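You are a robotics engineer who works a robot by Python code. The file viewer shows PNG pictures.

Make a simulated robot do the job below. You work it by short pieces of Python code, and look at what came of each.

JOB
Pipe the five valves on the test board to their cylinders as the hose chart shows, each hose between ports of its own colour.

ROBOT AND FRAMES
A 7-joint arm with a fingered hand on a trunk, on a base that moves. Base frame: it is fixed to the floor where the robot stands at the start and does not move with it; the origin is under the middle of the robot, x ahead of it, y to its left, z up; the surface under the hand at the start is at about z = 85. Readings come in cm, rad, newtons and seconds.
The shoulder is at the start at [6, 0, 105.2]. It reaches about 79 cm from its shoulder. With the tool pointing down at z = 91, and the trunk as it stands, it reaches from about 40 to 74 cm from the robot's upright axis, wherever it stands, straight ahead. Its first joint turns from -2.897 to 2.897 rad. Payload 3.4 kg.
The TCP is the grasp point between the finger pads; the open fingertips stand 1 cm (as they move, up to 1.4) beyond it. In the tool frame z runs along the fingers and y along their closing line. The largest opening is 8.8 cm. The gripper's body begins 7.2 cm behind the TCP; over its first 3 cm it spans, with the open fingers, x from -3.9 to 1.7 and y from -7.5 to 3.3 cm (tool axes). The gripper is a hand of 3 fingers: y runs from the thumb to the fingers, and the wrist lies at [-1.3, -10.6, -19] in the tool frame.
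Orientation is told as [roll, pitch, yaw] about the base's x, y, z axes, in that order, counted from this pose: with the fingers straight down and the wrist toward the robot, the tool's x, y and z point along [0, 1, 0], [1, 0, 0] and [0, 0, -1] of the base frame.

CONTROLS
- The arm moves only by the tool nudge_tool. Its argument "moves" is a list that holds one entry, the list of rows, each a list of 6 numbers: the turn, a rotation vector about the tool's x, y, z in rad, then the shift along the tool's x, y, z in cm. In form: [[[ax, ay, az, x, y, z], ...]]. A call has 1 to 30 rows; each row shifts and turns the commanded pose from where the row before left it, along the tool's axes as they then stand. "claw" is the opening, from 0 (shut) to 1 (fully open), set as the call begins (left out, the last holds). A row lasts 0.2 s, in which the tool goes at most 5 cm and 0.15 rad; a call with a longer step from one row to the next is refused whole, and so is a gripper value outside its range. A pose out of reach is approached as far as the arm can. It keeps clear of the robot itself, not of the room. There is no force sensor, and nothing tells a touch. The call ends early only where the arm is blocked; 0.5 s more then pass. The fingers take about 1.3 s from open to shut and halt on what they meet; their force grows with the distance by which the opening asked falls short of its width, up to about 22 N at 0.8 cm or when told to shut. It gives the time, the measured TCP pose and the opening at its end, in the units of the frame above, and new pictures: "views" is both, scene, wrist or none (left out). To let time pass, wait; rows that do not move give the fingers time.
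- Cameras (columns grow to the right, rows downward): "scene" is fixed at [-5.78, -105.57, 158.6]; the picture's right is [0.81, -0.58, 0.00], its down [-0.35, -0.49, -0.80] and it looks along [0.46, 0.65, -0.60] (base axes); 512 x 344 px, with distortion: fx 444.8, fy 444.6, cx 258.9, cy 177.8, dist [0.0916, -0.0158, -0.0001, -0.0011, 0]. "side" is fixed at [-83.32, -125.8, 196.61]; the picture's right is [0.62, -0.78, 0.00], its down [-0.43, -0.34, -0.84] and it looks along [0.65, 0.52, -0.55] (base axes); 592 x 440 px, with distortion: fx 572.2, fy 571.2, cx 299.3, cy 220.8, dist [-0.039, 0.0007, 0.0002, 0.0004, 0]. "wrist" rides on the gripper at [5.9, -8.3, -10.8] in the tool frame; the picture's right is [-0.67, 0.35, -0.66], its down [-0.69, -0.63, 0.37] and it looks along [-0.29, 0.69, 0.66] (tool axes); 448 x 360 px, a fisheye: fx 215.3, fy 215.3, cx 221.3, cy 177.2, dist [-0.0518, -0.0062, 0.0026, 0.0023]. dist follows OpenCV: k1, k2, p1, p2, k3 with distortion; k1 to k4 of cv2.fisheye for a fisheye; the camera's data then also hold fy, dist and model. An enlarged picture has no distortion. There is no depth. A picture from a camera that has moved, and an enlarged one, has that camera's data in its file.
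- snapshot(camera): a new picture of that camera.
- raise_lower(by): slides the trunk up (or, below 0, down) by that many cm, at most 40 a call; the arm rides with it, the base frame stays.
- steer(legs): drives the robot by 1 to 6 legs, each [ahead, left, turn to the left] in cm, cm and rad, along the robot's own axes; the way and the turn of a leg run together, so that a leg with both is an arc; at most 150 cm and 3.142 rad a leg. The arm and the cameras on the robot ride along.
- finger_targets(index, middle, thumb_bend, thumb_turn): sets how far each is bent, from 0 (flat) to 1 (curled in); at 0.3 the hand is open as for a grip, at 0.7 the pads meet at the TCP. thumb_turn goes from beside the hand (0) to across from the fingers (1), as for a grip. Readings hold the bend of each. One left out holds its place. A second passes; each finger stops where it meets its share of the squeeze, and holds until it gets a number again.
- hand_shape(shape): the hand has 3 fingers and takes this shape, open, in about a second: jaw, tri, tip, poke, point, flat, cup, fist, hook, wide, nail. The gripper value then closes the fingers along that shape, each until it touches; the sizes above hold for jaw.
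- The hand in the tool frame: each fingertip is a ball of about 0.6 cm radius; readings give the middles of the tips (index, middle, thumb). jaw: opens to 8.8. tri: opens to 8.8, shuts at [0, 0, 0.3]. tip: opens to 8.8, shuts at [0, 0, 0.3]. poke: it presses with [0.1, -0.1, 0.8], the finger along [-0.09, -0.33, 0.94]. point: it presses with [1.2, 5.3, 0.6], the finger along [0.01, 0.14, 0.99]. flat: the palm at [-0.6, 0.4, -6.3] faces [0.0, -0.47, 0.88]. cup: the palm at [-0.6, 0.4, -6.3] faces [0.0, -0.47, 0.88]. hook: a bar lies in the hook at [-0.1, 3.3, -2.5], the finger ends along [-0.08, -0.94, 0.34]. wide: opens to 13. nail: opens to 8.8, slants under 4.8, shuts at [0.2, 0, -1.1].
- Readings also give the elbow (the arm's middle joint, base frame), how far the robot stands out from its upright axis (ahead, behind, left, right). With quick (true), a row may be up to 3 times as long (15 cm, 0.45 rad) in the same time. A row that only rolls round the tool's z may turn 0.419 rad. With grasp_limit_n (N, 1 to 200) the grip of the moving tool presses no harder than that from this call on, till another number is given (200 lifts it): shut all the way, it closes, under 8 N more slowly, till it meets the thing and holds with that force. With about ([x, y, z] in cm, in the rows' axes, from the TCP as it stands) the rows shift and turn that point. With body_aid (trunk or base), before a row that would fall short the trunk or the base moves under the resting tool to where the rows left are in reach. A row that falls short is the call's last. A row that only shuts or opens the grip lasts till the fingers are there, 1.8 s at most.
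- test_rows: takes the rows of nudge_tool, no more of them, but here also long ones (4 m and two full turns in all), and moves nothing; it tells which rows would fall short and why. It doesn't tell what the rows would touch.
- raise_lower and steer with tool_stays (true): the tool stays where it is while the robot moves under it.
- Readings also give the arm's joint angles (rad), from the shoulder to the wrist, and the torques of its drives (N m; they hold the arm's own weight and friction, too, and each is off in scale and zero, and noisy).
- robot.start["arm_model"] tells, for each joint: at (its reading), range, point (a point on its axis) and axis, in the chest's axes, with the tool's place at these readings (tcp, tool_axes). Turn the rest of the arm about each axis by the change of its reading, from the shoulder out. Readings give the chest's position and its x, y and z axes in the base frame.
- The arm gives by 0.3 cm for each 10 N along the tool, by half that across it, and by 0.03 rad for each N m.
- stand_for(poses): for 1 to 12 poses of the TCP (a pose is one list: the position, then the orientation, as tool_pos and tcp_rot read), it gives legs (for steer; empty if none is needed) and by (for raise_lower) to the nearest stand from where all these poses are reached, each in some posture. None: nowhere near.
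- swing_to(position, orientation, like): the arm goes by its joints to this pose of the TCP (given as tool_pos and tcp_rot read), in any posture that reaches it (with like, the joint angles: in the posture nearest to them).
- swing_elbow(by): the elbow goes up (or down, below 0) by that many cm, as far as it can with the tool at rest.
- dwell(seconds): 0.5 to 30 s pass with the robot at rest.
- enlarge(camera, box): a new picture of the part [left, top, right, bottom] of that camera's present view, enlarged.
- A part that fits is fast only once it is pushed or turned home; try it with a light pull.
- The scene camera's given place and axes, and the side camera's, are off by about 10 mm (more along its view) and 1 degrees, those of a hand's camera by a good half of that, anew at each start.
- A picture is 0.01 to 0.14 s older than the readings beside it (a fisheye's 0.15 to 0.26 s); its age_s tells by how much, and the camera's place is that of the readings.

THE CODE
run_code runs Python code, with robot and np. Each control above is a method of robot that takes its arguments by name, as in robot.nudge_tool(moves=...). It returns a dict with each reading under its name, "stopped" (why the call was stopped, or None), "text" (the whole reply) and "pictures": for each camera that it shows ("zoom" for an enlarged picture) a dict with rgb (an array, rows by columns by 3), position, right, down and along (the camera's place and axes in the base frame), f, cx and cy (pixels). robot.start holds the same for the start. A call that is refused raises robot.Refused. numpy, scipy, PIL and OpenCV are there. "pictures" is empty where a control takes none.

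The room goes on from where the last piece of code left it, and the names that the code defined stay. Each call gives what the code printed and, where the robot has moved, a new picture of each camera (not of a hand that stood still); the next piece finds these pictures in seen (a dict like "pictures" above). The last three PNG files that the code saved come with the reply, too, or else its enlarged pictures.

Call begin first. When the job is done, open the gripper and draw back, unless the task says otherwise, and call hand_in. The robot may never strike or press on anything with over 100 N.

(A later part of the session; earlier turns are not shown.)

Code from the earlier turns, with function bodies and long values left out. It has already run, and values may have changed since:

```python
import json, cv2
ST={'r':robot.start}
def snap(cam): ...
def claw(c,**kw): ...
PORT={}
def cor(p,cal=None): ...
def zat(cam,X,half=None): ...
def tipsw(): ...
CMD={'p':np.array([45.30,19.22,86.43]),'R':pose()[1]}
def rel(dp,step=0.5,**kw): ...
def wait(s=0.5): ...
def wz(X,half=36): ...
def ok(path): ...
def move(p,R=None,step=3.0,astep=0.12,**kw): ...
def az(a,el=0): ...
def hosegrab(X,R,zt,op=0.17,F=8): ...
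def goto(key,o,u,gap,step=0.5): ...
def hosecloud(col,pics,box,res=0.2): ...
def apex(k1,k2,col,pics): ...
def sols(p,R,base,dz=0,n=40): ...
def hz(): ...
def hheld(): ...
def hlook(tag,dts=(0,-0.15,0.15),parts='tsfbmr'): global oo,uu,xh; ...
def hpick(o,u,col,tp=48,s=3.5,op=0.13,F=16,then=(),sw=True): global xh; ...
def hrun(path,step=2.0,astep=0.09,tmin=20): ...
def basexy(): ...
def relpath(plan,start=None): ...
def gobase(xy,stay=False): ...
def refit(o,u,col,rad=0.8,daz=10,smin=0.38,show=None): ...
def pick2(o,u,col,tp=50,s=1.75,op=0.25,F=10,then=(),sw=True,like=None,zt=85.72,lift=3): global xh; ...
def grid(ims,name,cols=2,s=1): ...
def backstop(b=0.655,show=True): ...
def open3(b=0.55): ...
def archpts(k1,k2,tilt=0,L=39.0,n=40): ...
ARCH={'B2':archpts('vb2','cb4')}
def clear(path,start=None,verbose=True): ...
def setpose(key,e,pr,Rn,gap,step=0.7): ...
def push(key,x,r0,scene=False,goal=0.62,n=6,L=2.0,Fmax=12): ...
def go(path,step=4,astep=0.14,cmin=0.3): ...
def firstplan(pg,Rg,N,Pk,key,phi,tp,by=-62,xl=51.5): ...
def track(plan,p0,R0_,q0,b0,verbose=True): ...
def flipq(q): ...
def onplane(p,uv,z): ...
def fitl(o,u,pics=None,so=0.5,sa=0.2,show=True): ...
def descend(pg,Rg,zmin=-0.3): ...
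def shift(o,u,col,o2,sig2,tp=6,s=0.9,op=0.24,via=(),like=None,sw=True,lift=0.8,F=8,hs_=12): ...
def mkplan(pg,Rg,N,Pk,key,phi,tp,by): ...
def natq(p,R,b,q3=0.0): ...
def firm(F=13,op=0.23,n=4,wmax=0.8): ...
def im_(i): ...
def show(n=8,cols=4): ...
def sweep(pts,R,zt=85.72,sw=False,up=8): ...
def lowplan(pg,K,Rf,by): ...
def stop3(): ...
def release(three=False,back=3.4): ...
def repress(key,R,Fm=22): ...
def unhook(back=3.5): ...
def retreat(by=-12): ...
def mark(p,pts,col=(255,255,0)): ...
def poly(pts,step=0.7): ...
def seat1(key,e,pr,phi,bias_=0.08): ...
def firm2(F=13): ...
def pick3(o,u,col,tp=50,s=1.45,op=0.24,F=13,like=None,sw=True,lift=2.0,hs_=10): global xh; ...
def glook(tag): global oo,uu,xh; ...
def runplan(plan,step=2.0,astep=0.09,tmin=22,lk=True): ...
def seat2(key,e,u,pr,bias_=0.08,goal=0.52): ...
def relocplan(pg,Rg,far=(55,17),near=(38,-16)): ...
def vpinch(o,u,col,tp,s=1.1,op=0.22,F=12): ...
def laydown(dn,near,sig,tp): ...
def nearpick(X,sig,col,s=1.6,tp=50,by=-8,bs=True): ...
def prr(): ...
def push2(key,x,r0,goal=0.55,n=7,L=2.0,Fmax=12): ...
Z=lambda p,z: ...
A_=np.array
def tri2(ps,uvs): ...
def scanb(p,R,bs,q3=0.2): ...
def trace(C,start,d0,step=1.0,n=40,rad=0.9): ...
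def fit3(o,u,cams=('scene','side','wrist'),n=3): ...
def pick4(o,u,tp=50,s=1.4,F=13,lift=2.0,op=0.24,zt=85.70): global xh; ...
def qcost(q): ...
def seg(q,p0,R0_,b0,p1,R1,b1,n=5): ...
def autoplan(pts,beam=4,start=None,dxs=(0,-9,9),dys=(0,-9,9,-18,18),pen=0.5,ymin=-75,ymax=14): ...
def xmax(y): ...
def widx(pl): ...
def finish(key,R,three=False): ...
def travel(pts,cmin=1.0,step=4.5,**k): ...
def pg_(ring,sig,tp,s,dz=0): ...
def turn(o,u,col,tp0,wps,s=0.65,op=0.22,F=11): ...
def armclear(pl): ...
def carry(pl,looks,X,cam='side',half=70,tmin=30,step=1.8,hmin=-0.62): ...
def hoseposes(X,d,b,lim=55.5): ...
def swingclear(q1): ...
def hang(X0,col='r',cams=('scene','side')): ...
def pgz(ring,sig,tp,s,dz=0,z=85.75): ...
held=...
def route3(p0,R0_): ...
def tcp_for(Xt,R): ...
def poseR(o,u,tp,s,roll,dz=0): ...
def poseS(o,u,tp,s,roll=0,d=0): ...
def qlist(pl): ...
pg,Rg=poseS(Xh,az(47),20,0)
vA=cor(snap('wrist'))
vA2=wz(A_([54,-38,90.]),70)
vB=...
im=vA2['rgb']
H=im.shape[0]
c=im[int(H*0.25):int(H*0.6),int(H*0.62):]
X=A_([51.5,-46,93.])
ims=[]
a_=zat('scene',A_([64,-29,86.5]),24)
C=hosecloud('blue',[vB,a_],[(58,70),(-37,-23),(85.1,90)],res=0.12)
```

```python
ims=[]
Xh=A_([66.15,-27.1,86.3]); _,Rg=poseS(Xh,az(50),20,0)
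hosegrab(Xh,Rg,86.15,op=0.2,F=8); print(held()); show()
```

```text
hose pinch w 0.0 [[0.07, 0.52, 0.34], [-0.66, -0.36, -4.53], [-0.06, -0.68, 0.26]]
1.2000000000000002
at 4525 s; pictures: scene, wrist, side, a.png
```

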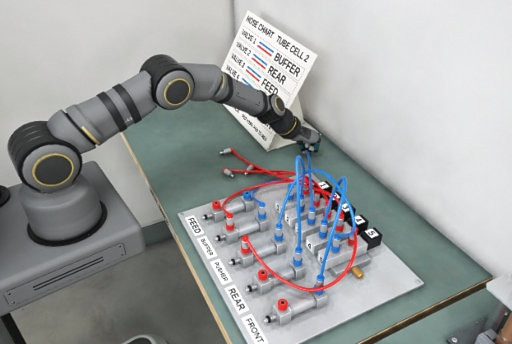

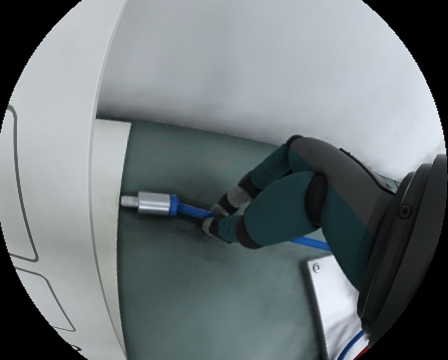

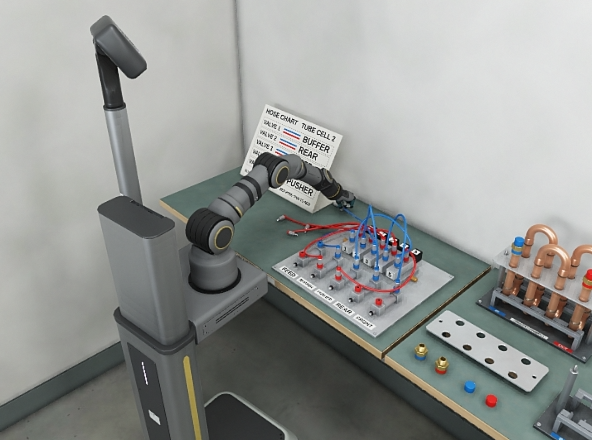

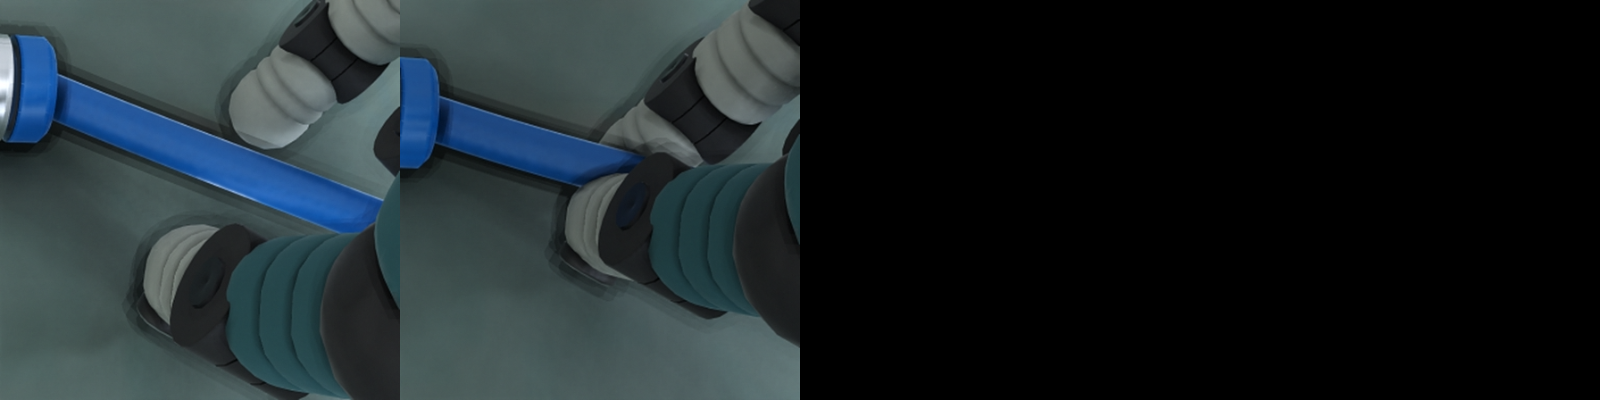

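```python
ims=[]
pts=[poseS(A_([63.8,-27.7,86.5]),az(38),20,0),poseS(A_([61.8,-28.1,86.4]),az(28),20,0),poseS(A_([60.0,-28.6,86.2]),az(24),20,0)]
if ok(pts):
    for p_,R_ in pts: move(p_,R_,step=0.8,astep=0.06)
    wait(); ims+=[snap('wrist')['rgb'],hz()['rgb'],zat('scene',A_([60,-31,87.]),36)]; print(held(),ST['r']['joint angles'])
show()
```

```text
1.2000000000000002 [-0.328, 0.997, -0.279, 1.374, 2.325, -0.464, -0.972]
at 4529 s; pictures: scene, wrist, side, a.png
```

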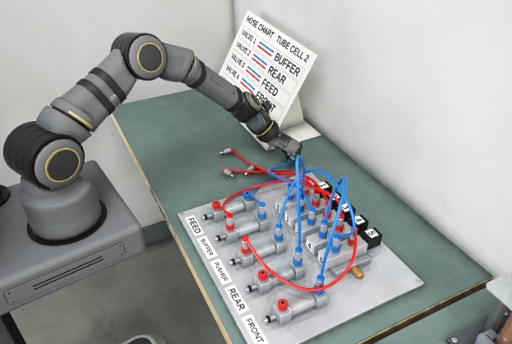

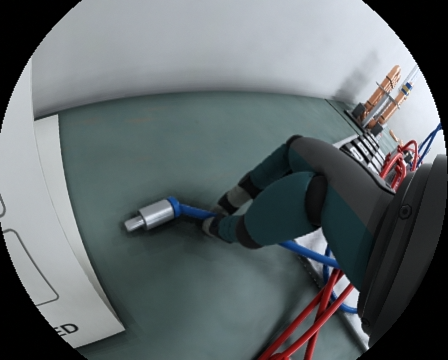

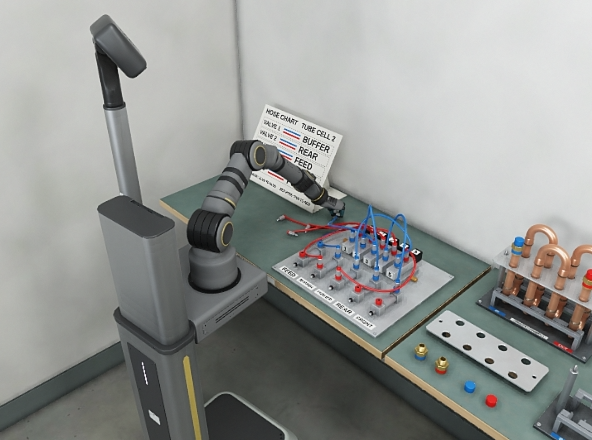

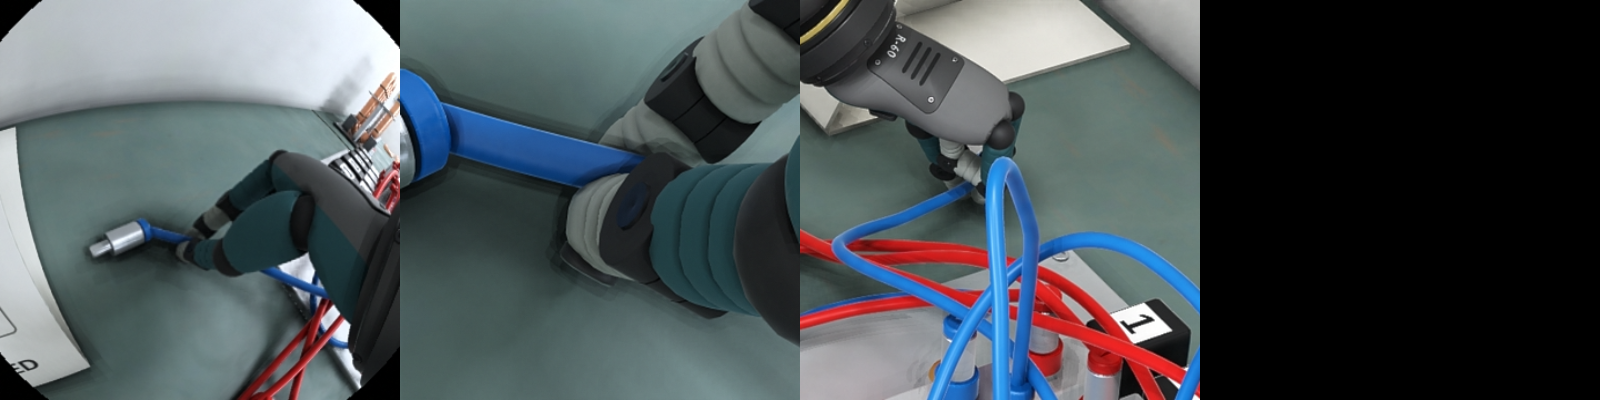

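```python
ims=[]
R1=CMD['R'].copy()
for X in ([60.5,-28.4,88.3],[62,-27.8,90.4],[64.2,-26.9,90.4]): move(poseS(A_(X),az(24),20,0)[0],R1,step=0.7)
wait(1.0); ims.append(snap('wrist')['rgb'])
o,u,s=hang(A_([66.7,-25.8,87.4]),cams=('wrist','side')); print('tip',o+1.2*u,'ring',o-2.6*u); show()
```

```text
hang [ 66.98 -25.71  86.43] [ 0.05 -0.02 -1.  ] sc 0.17
tip [ 67.05 -25.74  85.23] ring [ 66.85 -25.64  89.02]
at 4534 s; pictures: scene, wrist, side, a.png
```

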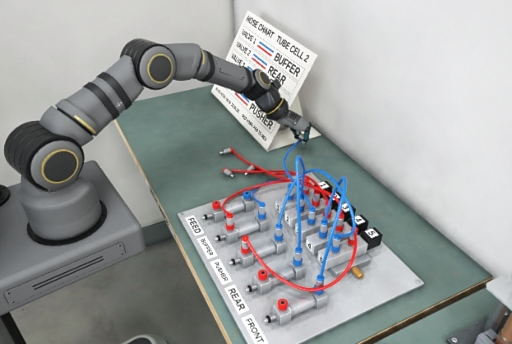

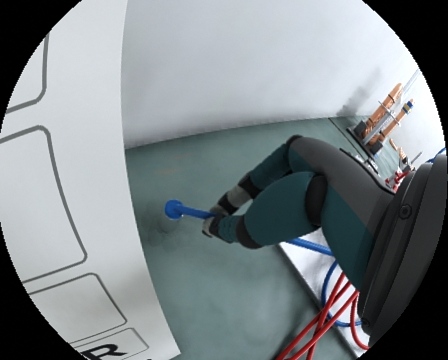

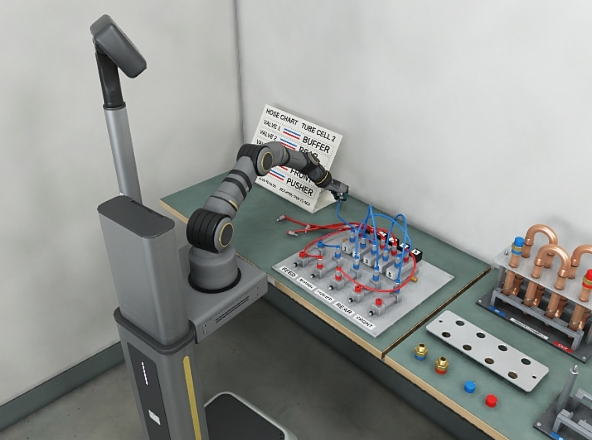

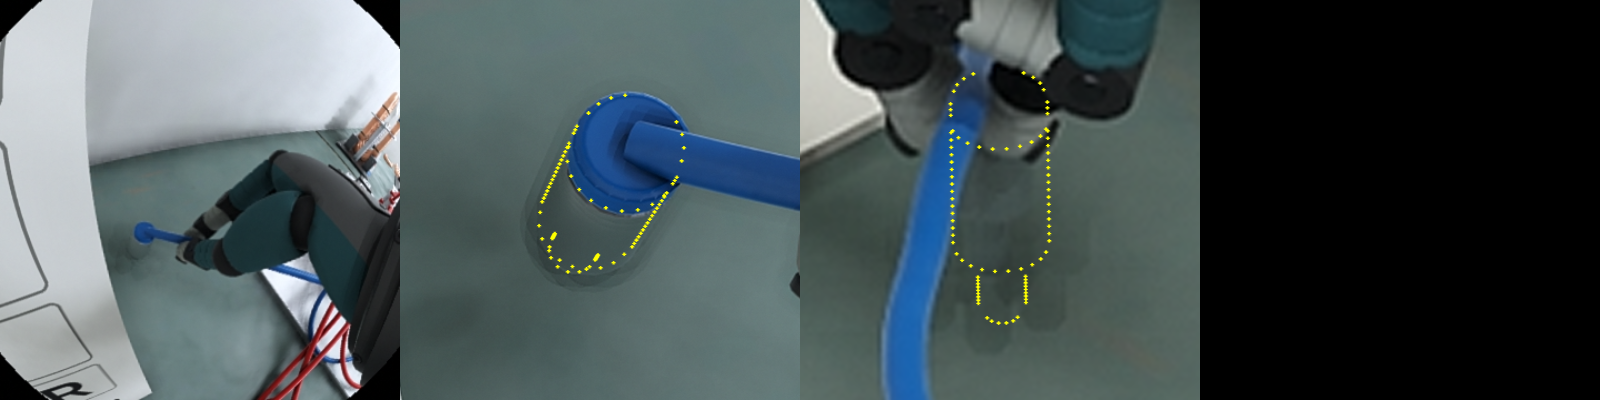

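```python
ims=[]
def laydown(sig,drop,zend,R=None,back=0.0):
    "pinch holds a plumb-hanging plug; drop: cm until the tip stands; zend: total further sink"
    p0=CMD['p'].copy(); move(p0-[0,0,drop],R,step=0.3)
    for th in (20,40,60,75,86):
        t=np.radians(th); move(p0-[0,0,drop]-(3.6*np.sin(t)+back*th/86)*az(sig)-A_([0,0,zend*(1-np.cos(t))/0.93]),R,step=0.4)
laydown(24,1.2,3.0); wait(); ims.append(snap('wrist')['rgb']); print(tipsw()[[0,2]])
claw(0.22); wait(); rel([0,0,5],step=1.5); wait(); ims.append(snap('wrist')['rgb'])
o,u,sc=refit(A_([65.8,-26.1,85.75]),az(24),'blue',rad=1.5,daz=30,show=ims); ims.append(zat('scene',A_([58,-32,87.]),36)); show()
```

```text
[[ 61.15 -28.98  86.11]
 [ 60.52 -27.95  86.13]]
  refit [ 64.3  -28.72] az -27.1 sc 0.02
at 4546 s; pictures: scene, wrist, side, a.png
```

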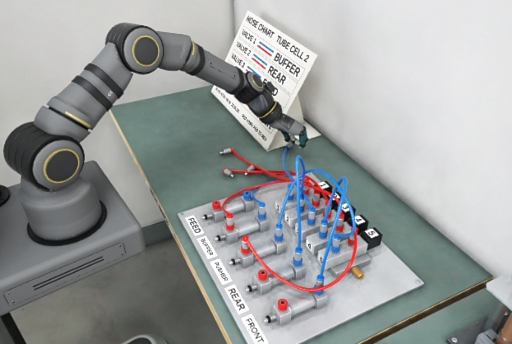

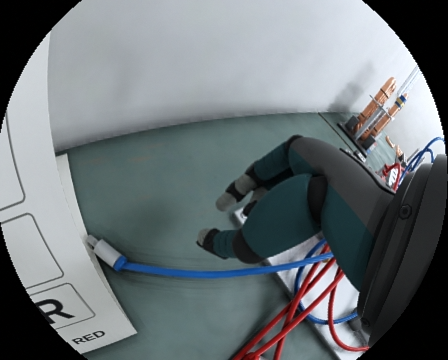

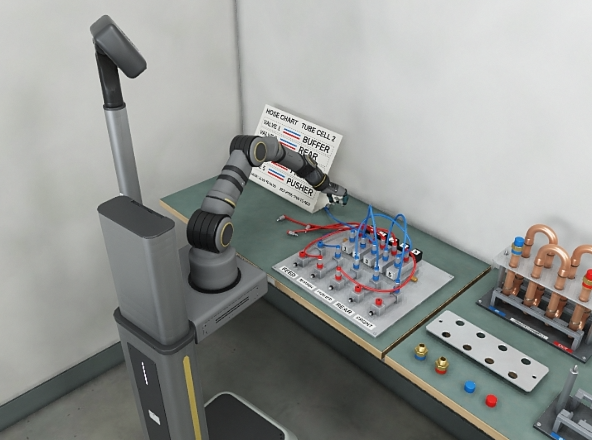

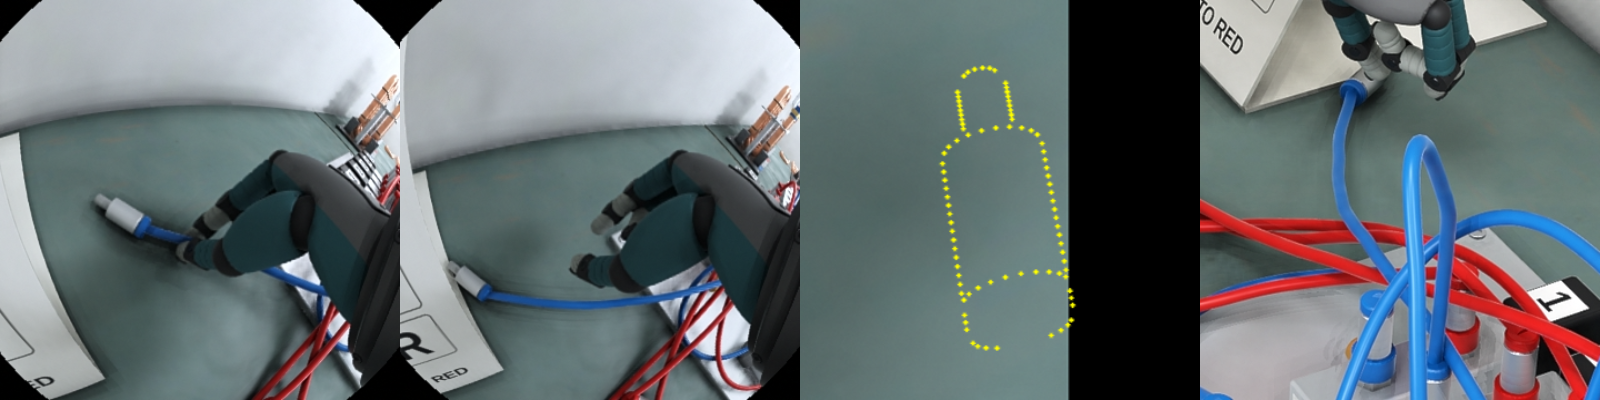

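```python
ims=[]
print({k:PORT[k].round(1).tolist() for k in PORT})
rel([-1,0,3]); wait()
vB=wz(A_([60,-26,86.]),55); a_=zat('scene',A_([60,-27,86.5]),24); ims+=[vB,a_]
C=hosecloud('blue',[vB,a_],[(54,66),(-35,-20),(85.1,89)],res=0.12)
for yy in np.arange(-22.5,-32,-1.0):
    m=np.abs(C[:,1]-yy)<0.2
    if m.sum(): print(yy,C[m].mean(0).round(2),m.sum())
o,u,sc=refit(A_([64.5,-21.8,85.75]),az(15),'blue',rad=1.5,daz=30,show=ims); show()
```

```text
{'cr1': [31.0, -36.0, 90.5], 'cb1': [38.9, -37.1, 90.5], 'vb1': [46.1, -44.6, 91.8], 'vr1': [50.3, -45.2, 91.8], 'cr2': [29.9, -43.7, 90.5], 'cb2': [37.8, -44.8, 90.5], 'vb2': [45.4, -49.2, 91.8], 'vr2': [49.6, -49.7, 91.8], 'cr3': [28.8, -51.4, 90.5], 'cb3': [36.7, -52.5, 90.5], 'vb3': [44.8, -53.7, 91.8], 'vr3': [49.0, -54.3, 91.8], 'cr4': [27.7, -59.2, 90.5], 'cb4': [35.6, -60.3, 90.5], 'vb4': [44.2, -58.3, 91.8], 'vr4': [48.3, -58.9, 91.8], 'cr5': [26.6, -66.9, 90.5], 'cb5': [34.5, -68.0, 90.5], 'vb5': [43.5, -62.8, 91.8], 'vr5': [47.7, -63.4, 91.8]}
-22.5 [ 62.38 -22.5   86.08] 384
-23.5 [ 61.33 -23.48  86.38] 306
-24.5 [ 60.38 -24.5   86.39] 373
-25.5 [ 59.43 -25.52  86.55] 330
-26.5 [ 58.59 -26.48  86.73] 410
-27.5 [ 57.76 -27.5   86.92] 637
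-28.5 [ 56.99 -28.52  87.  ] 519
-29.5 [ 56.37 -29.48  86.87] 542
-30.5 [ 56.04 -30.47  86.  ] 295
  refit [ 65.22 -20.96] az 21.3 sc 0.66
at 4548 s; pictures: scene, wrist, side, a.png
```

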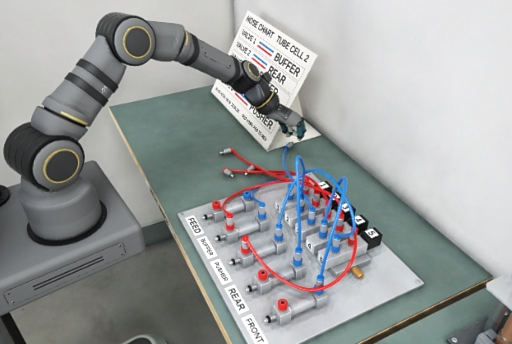

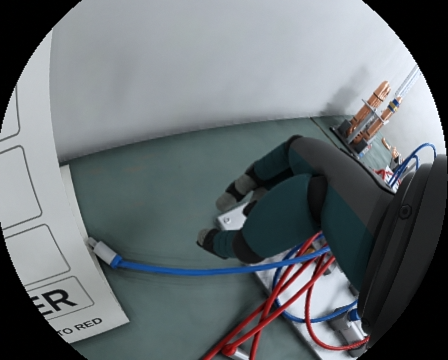

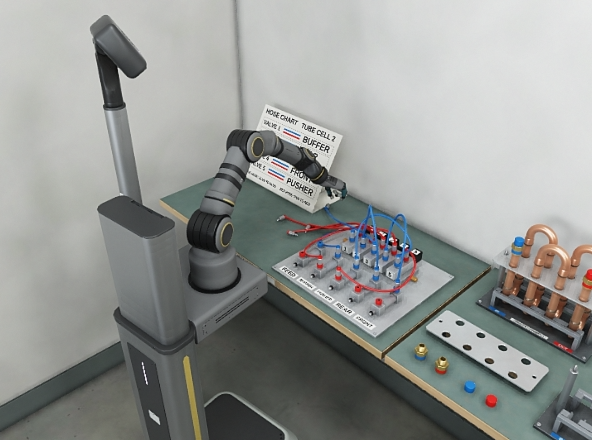

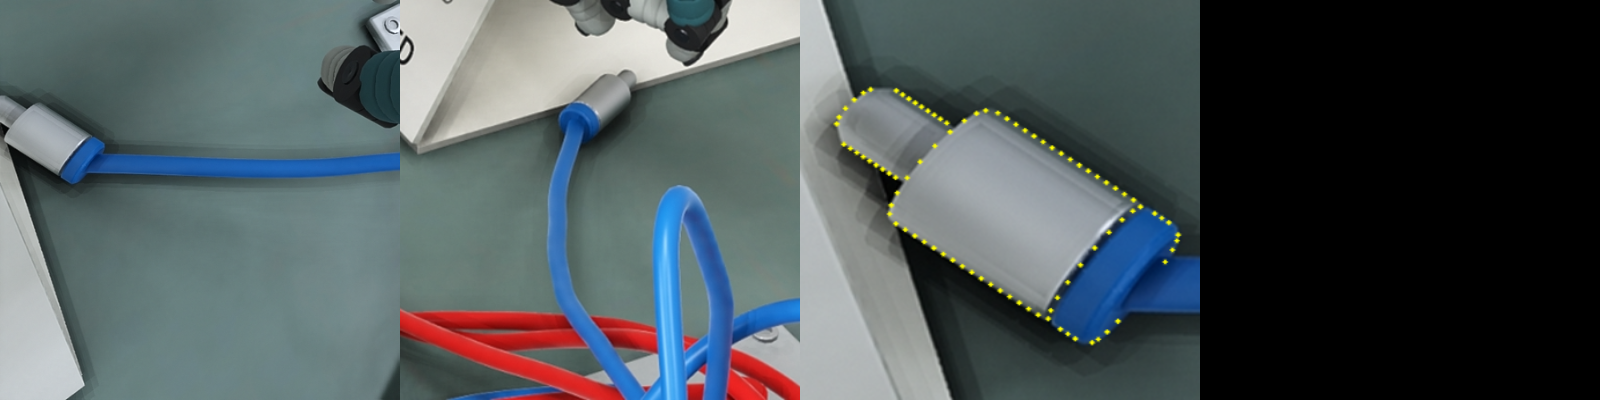

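```python
ims=[]
Xh=A_([60.4,-24.5,86.3]); pg,Rg=poseS(Xh,az(46),20,0); ARCH.pop('B3',None)
c=clear([(pg+[0,0,6],Rg),(pg,Rg)])
if c>0.8:
    hosegrab(Xh,Rg,86.0,op=0.2,F=10); print(held())
    pts=[poseS(A_(X),az(sg),20,0) for X,sg in (([59,-26.5,92],48),([57,-27,102],58),([54,-26.5,111.5],70),([47,-26,113.5],88),([40,-27,112.5],102),([36,-24,102],110),([36,-22,92],112))]
    clear(pts); pl=autoplan(pts,pen=0.6); qlist(pl)
show()
```

```text
clear [(0, 4.8, 'tips', 'chart'), (1, 4.2, 'tips', 'chart')]
hose pinch w 0.0 [[0.16, 0.22, 0.26], [-0.72, -0.28, -4.8], [-0.06, -0.42, 0.2]]
0.64
clear [(0, 4.4, 'tips', 'chart'), (1, 7.2, 'tips', 'chart'), (2, 12.0, 'tips', 'chart'), (3, 17.1, 'idx', 'wall'), (4, 21.5, 'body', 'B2'), (5, 13.8, 'tips', 'V1'), (6, 9.5, 'tips', 'V1')]
plan cost 5.0 q [-0.65  1.09  0.51  1.04  2.16 -0.47 -1.92] [(-14.4, -28.2), 1, 2, (-14.4, -37.2), 4, (-8.4, -55.2), 6, (-8.7, -64.2), 8, (-9.7, -75.0), 10, 11]
[-14. -28.] [ 60. -25.  86.] [-0.05  1.36  0.17  0.65  2.35 -0.57 -1.68] 0.0 1.6
[-14. -28.] [ 59. -27.  92.] [ 0.03  1.11  0.2   0.92  2.36 -0.53 -1.74] 0.0 0.2
[-14. -28.] [ 57. -27. 102.] [ 0.22  0.87  0.43  1.05  2.46 -0.6  -2.1 ] 0.0 0.1
[-14. -37.] [ 57. -27. 102.] [-0.    0.9   0.36  0.98  2.4  -0.67 -1.9 ] 0.0 0.1
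[-14. -37.] [ 54. -27. 112.] [ 0.16  0.73  0.58  1.02  2.55 -0.79 -2.26] 0.0 0.1
[ -8. -55.] [ 54. -27. 112.] [-0.28  0.71  0.47  1.01  2.36 -0.9  -1.83] 0.0 0.1
[ -8. -55.] [ 47. -26. 114.] [-0.03  0.46  0.67  1.39  2.55 -0.72 -2.14] 0.0 0.2
[ -9. -64.] [ 47. -26. 114.] [-0.35  0.69  0.6   1.02  2.39 -0.89 -2.  ] 0.0 0.1
[ -9. -64.] [ 40. -27. 113.] [-0.11  0.46  0.77  1.45  2.55 -0.67 -2.19] 0.0 0.2
[-10. -75.] [ 40. -27. 113.] [-0.55  0.83  0.66  0.84  2.36 -0.92 -2.12] 0.0 0.2
[-10. -75.] [ 36. -24. 102.] [-0.56  0.87  0.61  1.12  2.27 -0.62 -2.01] 0.0 0.1
[-10. -75.] [ 36. -22.  92.] [-0.66  1.09  0.5   1.04  2.17 -0.46 -1.93] 0.0 0.2
at 4557 s; pictures: scene, wrist, side, a.png
```

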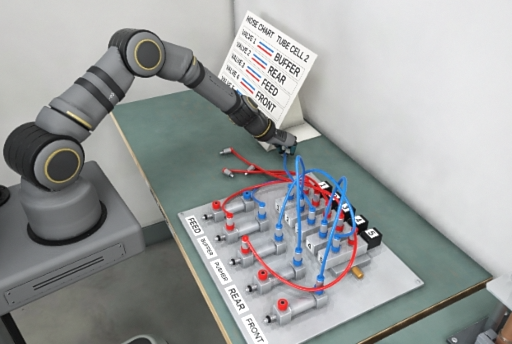

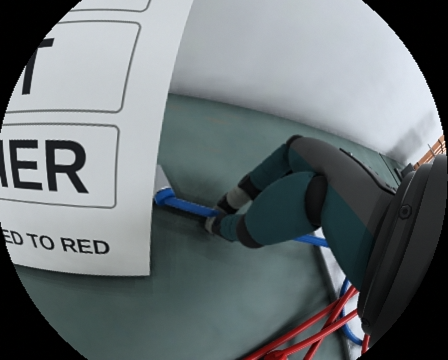

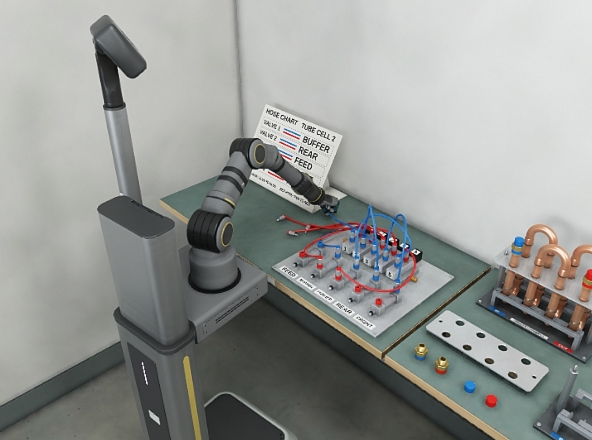

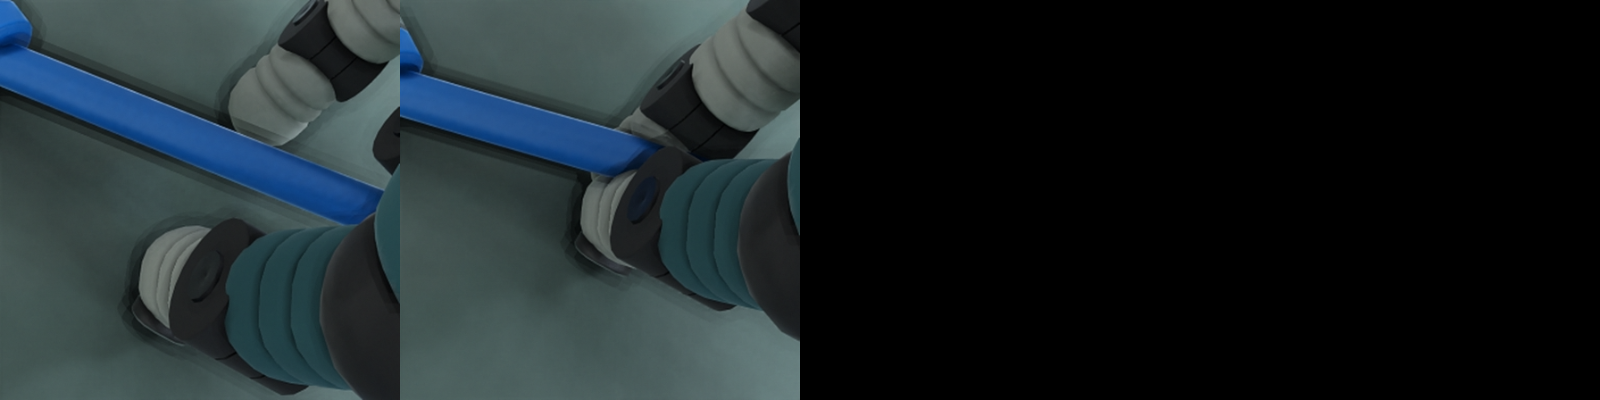

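```python
ims=[]
claw(0.2); rel([0,0,0.55],step=0.3); wait(); ims.append(hz()['rgb']); claw(0.0,grasp_limit_n=10); wait(); ims.append(hz()['rgb']); print(held(),ST['r']['fingertips']); show()
```

```text
1.32 [[0.32, 0.66, 0.54], [-0.65, -0.28, -4.6], [0.13, -0.66, 0.4]]
at 4562 s; pictures: scene, wrist, side, a.png
```

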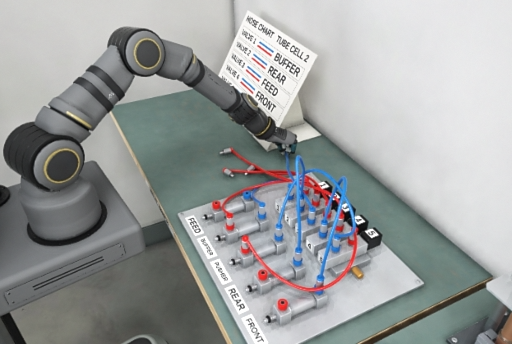

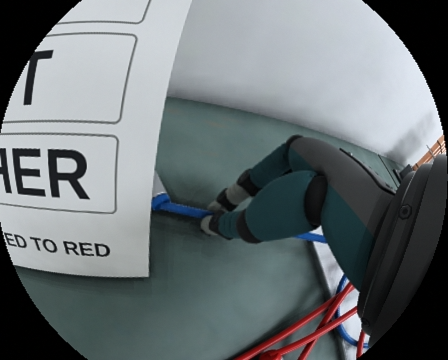

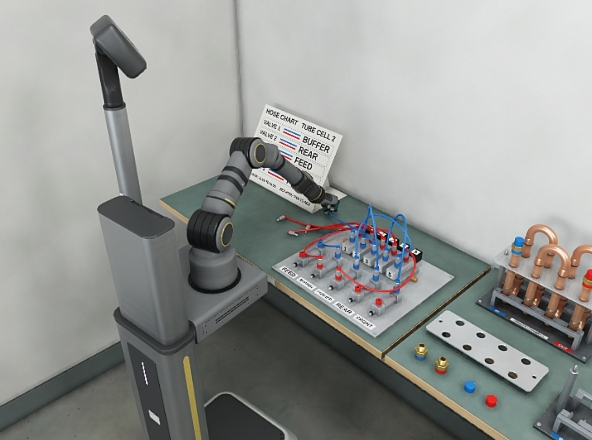

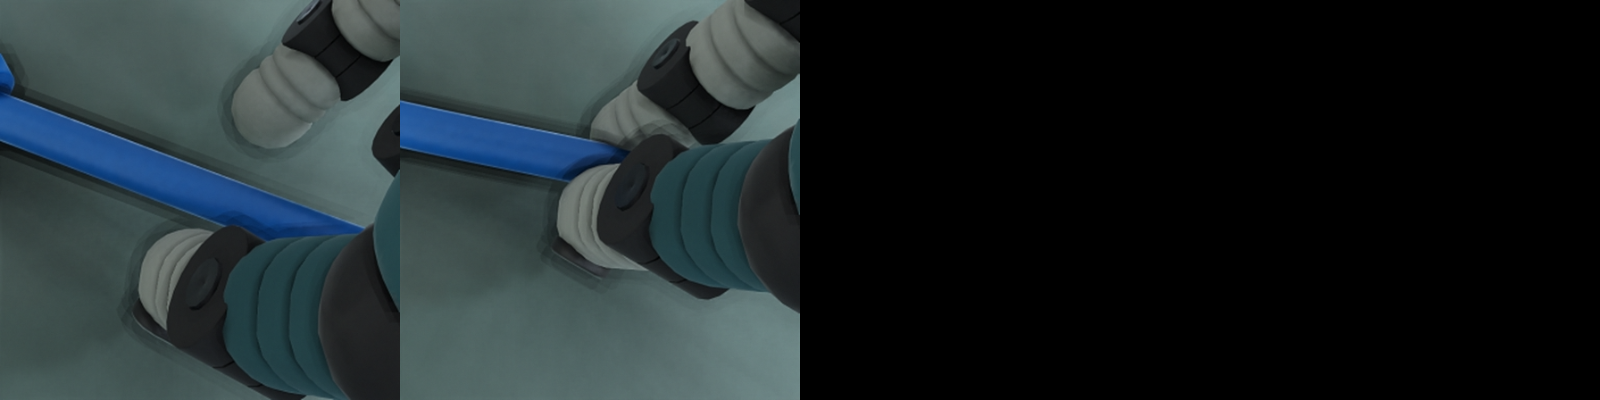

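```python
ims=[]
pts=[poseS(A_(X),az(sg),20,0) for X,sg in (([59,-26.5,92],48),([57,-27,102],56),([54,-26.5,111.5],66),([47,-26,113.5],78),([40,-27,112.5],86),([36,-24,102],90),([36,-22.5,92],92))]
clear(pts); pl=autoplan(pts,pen=1.2,ymin=-48); qlist(pl); armclear(pl)
```

```text
clear [(0, 4.4, 'tips', 'chart'), (1, 7.2, 'tips', 'chart'), (2, 12.0, 'tips', 'chart'), (3, 17.3, 'idx', 'wall'), (4, 21.5, 'body', 'B2'), (5, 13.8, 'tips', 'V1'), (6, 9.0, 'tips', 'V1')]
plan cost 9.9 q [-0.05  1.22  0.68  0.86  2.33 -0.51 -2.41] [(-14.4, -19.2), 1, 2, 3, (-14.4, -37.2), 5, (-23.4, -46.2), 7, 8, (-32.4, -48.0), 10]
[-14. -19.] [ 60. -25.  87.] [ 0.15  1.34  0.28  0.68  2.35 -0.51 -1.88] 0.0 1.8
[-14. -19.] [ 59. -27.  92.] [ 0.25  1.14  0.33  0.88  2.37 -0.5  -1.96] 0.0 0.2
[-14. -19.] [ 57. -27. 102.] [ 0.42  0.93  0.55  0.99  2.47 -0.62 -2.26] 0.0 0.1
[-14. -19.] [ 54. -27. 112.] [ 0.58  0.8   0.77  0.99  2.6  -0.8  -2.57] 0.0 0.4
[-14. -37.] [ 54. -27. 112.] [ 0.17  0.74  0.62  1.03  2.43 -0.82 -2.13] 0.0 0.3
[-14. -37.] [ 47. -26. 114.] [ 0.47  0.49  0.84  1.41  2.63 -0.69 -2.37] 0.0 0.6
[-23. -46.] [ 47. -26. 114.] [-0.21  1.14  0.69  0.19  2.41 -1.13 -2.48] 0.01 4.3
[-23. -46.] [ 40. -27. 113.] [-1.04  2.04  0.7   0.05  2.41 -1.99 -2.98] 2.79 17.5
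[-23. -46.] [ 36. -24. 102.] [-2.24  2.04  0.71  0.05  2.41 -1.99 -2.98] 3.835 17.5
[-32. -48.] [ 36. -24. 102.] [-2.84  2.04  0.78  0.05  2.47 -1.99 -2.98] 4.359 20.8
[-32. -48.] [ 36. -23.  92.] [-2.84  2.04  0.9   0.05  2.59 -1.99 -2.98] 4.611 21.1
forearm clear (12.2, 0)
at 4562 s; pictures: none, as the robot has not moved
```

```python
pl=[pts[0],pts[1],(None,(-10,-38)),pts[2],pts[3],(None,(-17,-44)),pts[4],pts[5],(None,(-24,-46)),pts[6]]
qlist(pl); armclear(pl)
```

```text
[ -5. -28.] [ 59. -27.  92.] [-0.15  0.74 -0.1   1.57  2.23 -0.24 -1.37] 0.0 2.3
[ -5. -28.] [ 57. -27. 102.] [ 0.22  0.49  0.3   1.65  2.44 -0.38 -1.87] 0.0 1.7
[-10. -38.] [ 57. -27. 102.] [-0.05  0.7   0.26  1.31  2.37 -0.58 -1.71] 0.0 0.4
[-10. -38.] [ 54. -27. 112.] [ 0.14  0.51  0.49  1.33  2.57 -0.69 -2.09] 0.0 0.2
[-10. -38.] [ 47. -26. 114.] [ 0.48  0.27  0.77  1.64  2.84 -0.6  -2.44] 0.004 3.4
[-17. -44.] [ 47. -26. 114.] [ 0.12  0.61  0.64  1.16  2.56 -0.78 -2.26] 0.0 2.0
[-17. -44.] [ 40. -27. 113.] [ 0.41  0.36  0.83  1.58  2.78 -0.6  -2.46] 0.0 2.3
[-17. -44.] [ 36. -24. 102.] [ 0.25  0.37  0.66  1.89  2.6  -0.26 -2.26] 0.0 2.1
[-24. -46.] [ 36. -24. 102.] [ 0.12  0.63  0.61  1.52  2.53 -0.4  -2.29] 0.0 1.7
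[-24. -46.] [ 36. -23.  92.] [-0.07  0.81  0.38  1.52  2.41 -0.17 -2.15] 0.0 2.9
forearm clear (13.0, 0)
at 4562 s; pictures: none, as the robot has not moved
```

```python
ims=[]
def hcarry(pl,looks,X,half=60,step=2.0,cam='scene'):
    for k,s_ in enumerate(pl):
        if not runplan([s_],step=step,astep=0.1,lk=False): print('stop',k); return False
        if held()<0.9: print('pinch lost at',k,held()); wait(); ims.append(snap('wrist')['rgb']); return False
        if k in looks: wait(); ims.append(snap('wrist')['rgb']); ims.append(zat(cam,A_(X,float),half)); print(k,'held %.2f'%held(),ST['r']['joint angles'])
    return True
hcarry(pl[:7],(1,4,6),[48,-40,100],step=2.2); show()
```

```text
1 held 1.32 [0.216, 0.48, 0.304, 1.658, 2.431, -0.379, -1.857]
base [-9.83, -37.69, -0.016] None
4 held 1.32 [0.696, 0.333, 1.042, 1.646, 2.67, -0.627, -2.328]
base [-17.11, -44.3, -0.008] None
6 held 1.32 [0.583, 0.471, 1.098, 1.578, 2.496, -0.656, -2.276]
at 4578 s; pictures: scene, wrist, side, a.png
```

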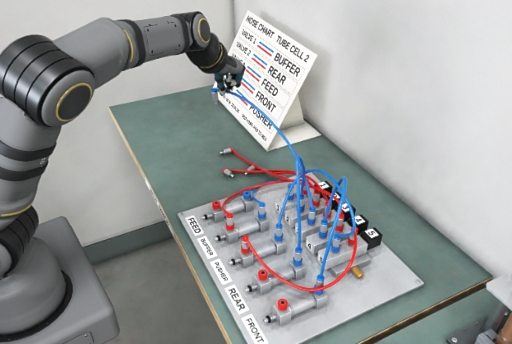

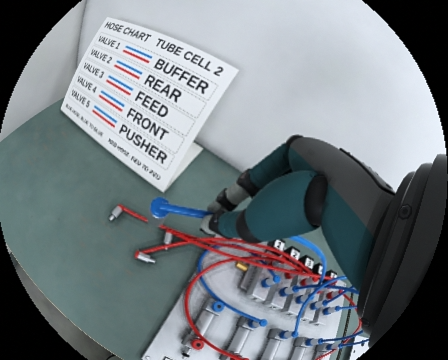

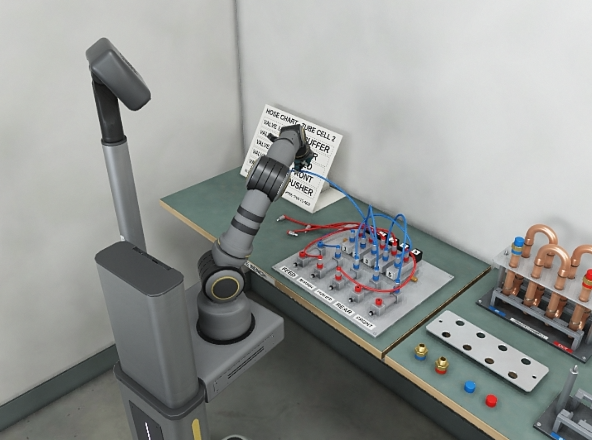

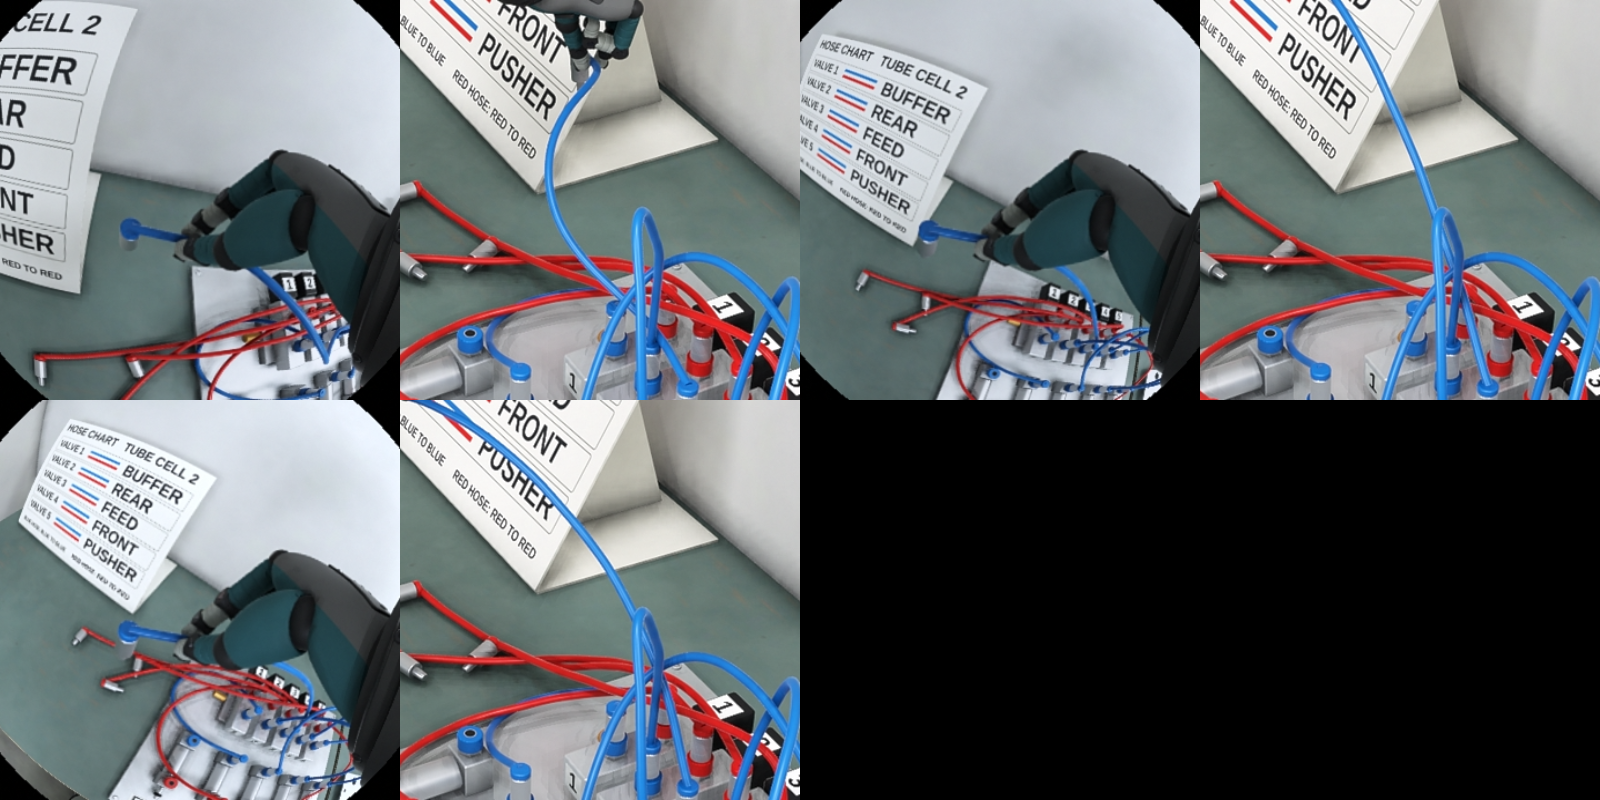

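```python
ims=[]
pts=[poseS(A_(X),az(sg),20,0) for X,sg in (([33,-25.5,105],104),([33.5,-23,95],112),([35,-22.3,90.6],112))]
pl=[(None,(-22,-54)),pts[0],(None,(-24,-60)),pts[1],pts[2]]; clear(pts); qlist(pl)
if armclear(pl)>4: hcarry(pl,(1,4),[42,-38,94],step=2.0)
ims.append(zat('side',A_([42,-38,92.]),50)); show()
```

```text
clear [(0, 15.6, 'tips', 'V1'), (1, 10.2, 'tips', 'V1'), (2, 8.2, 'body', 'V1')]
[-22. -54.] [ 40. -27. 113.] [ 0.06  0.76  0.89  1.09  2.28 -0.85 -2.14] 0.0 0.3
[-22. -54.] [ 33. -26. 105.] [ 0.29  0.71  1.03  1.54  2.31 -0.54 -2.31] 0.0 0.3
[-24. -60.] [ 33. -26. 105.] [ 0.03  0.85  0.94  1.26  2.25 -0.64 -2.27] 0.0 0.3
[-24. -60.] [ 34. -23.  95.] [-0.05  1.1   0.89  1.18  2.18 -0.5  -2.41] 0.0 0.3
[-24. -60.] [ 35. -22.  91.] [-0.11  1.25  0.87  1.03  2.16 -0.48 -2.46] 0.0 0.3
forearm clear (12.5, 4)
base [-21.6, -53.67, -0.012] None
1 held 1.32 [0.318, 0.726, 1.061, 1.555, 2.272, -0.543, -2.29]
base [-24.08, -60.21, -0.008] None
4 held 1.32 [-0.099, 1.279, 0.932, 1.007, 2.073, -0.515, -2.433]
at 4592 s; pictures: scene, wrist, side, a.png
```

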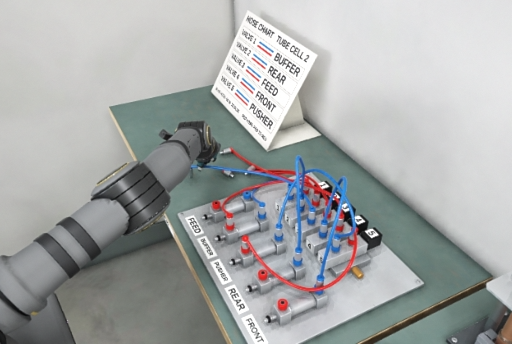

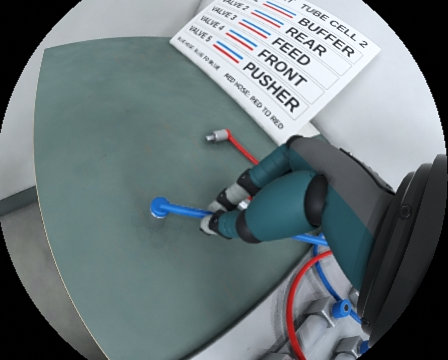

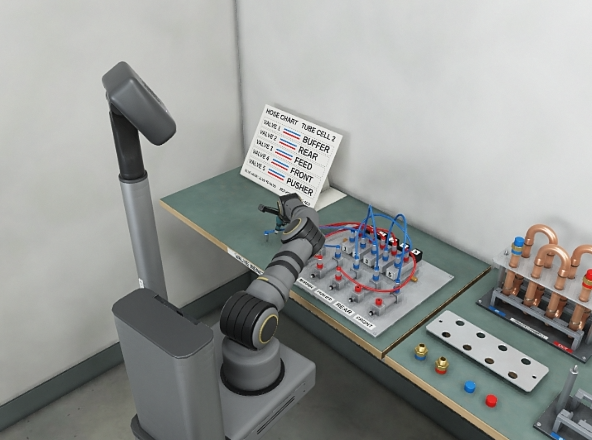

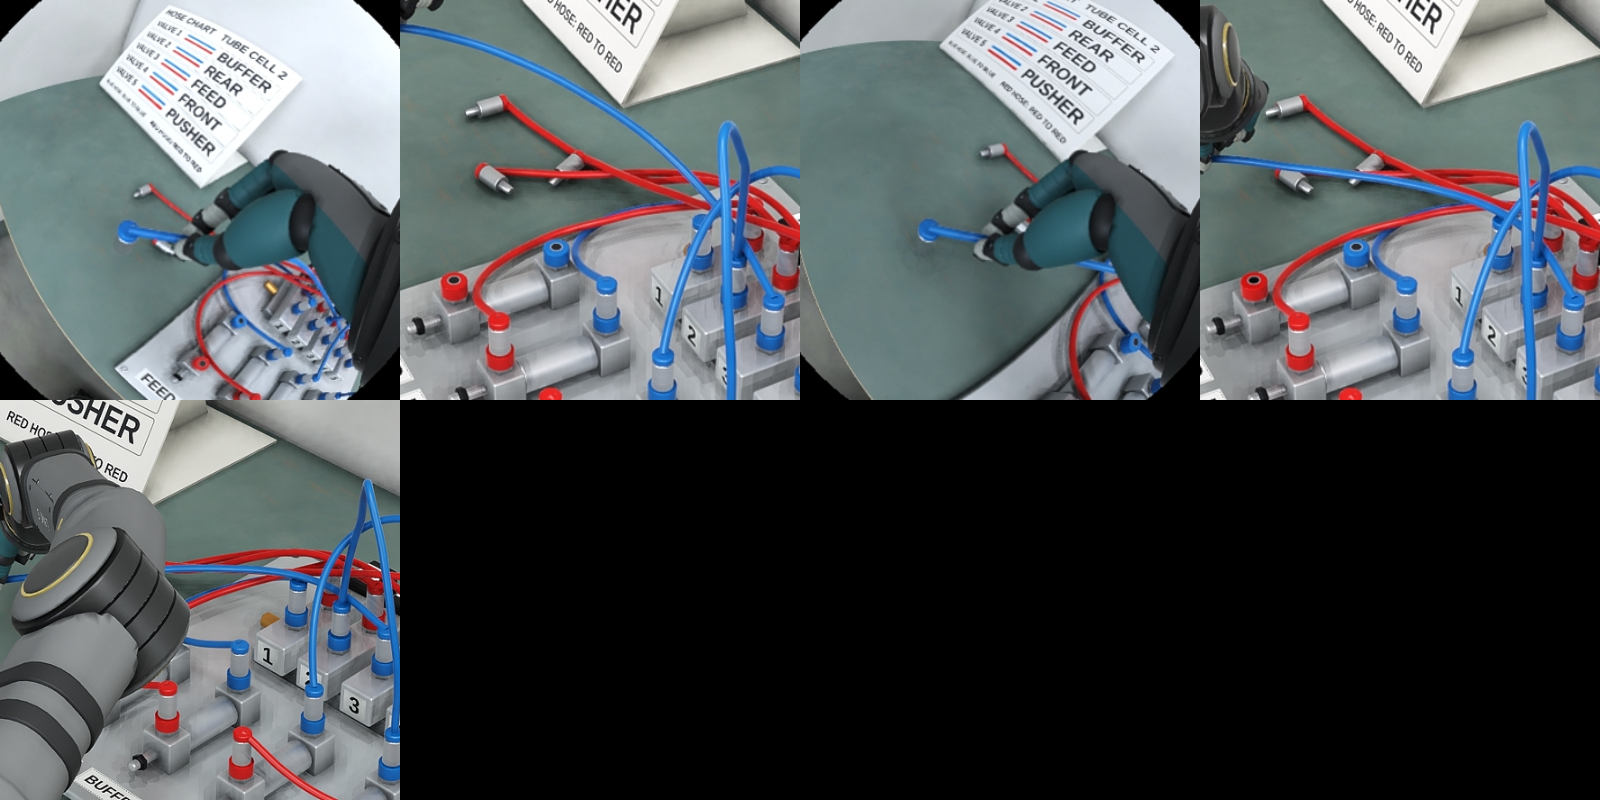

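```python
ims=[]
laydown(24,1.3,3.0); wait(); ims.append(snap('wrist')['rgb']); print(tipsw()[[0,2]])
claw(0.22); wait(); rel([0,0,7],step=1.5); wait(); ims.append(snap('wrist')['rgb']); ims.append(zat('scene',A_([40,-32,88.]),60)); show()
```

```text
[[ 32.13 -23.18  86.32]
 [ 30.99 -23.88  86.39]]
at 4604 s; pictures: scene, wrist, side, a.png
```

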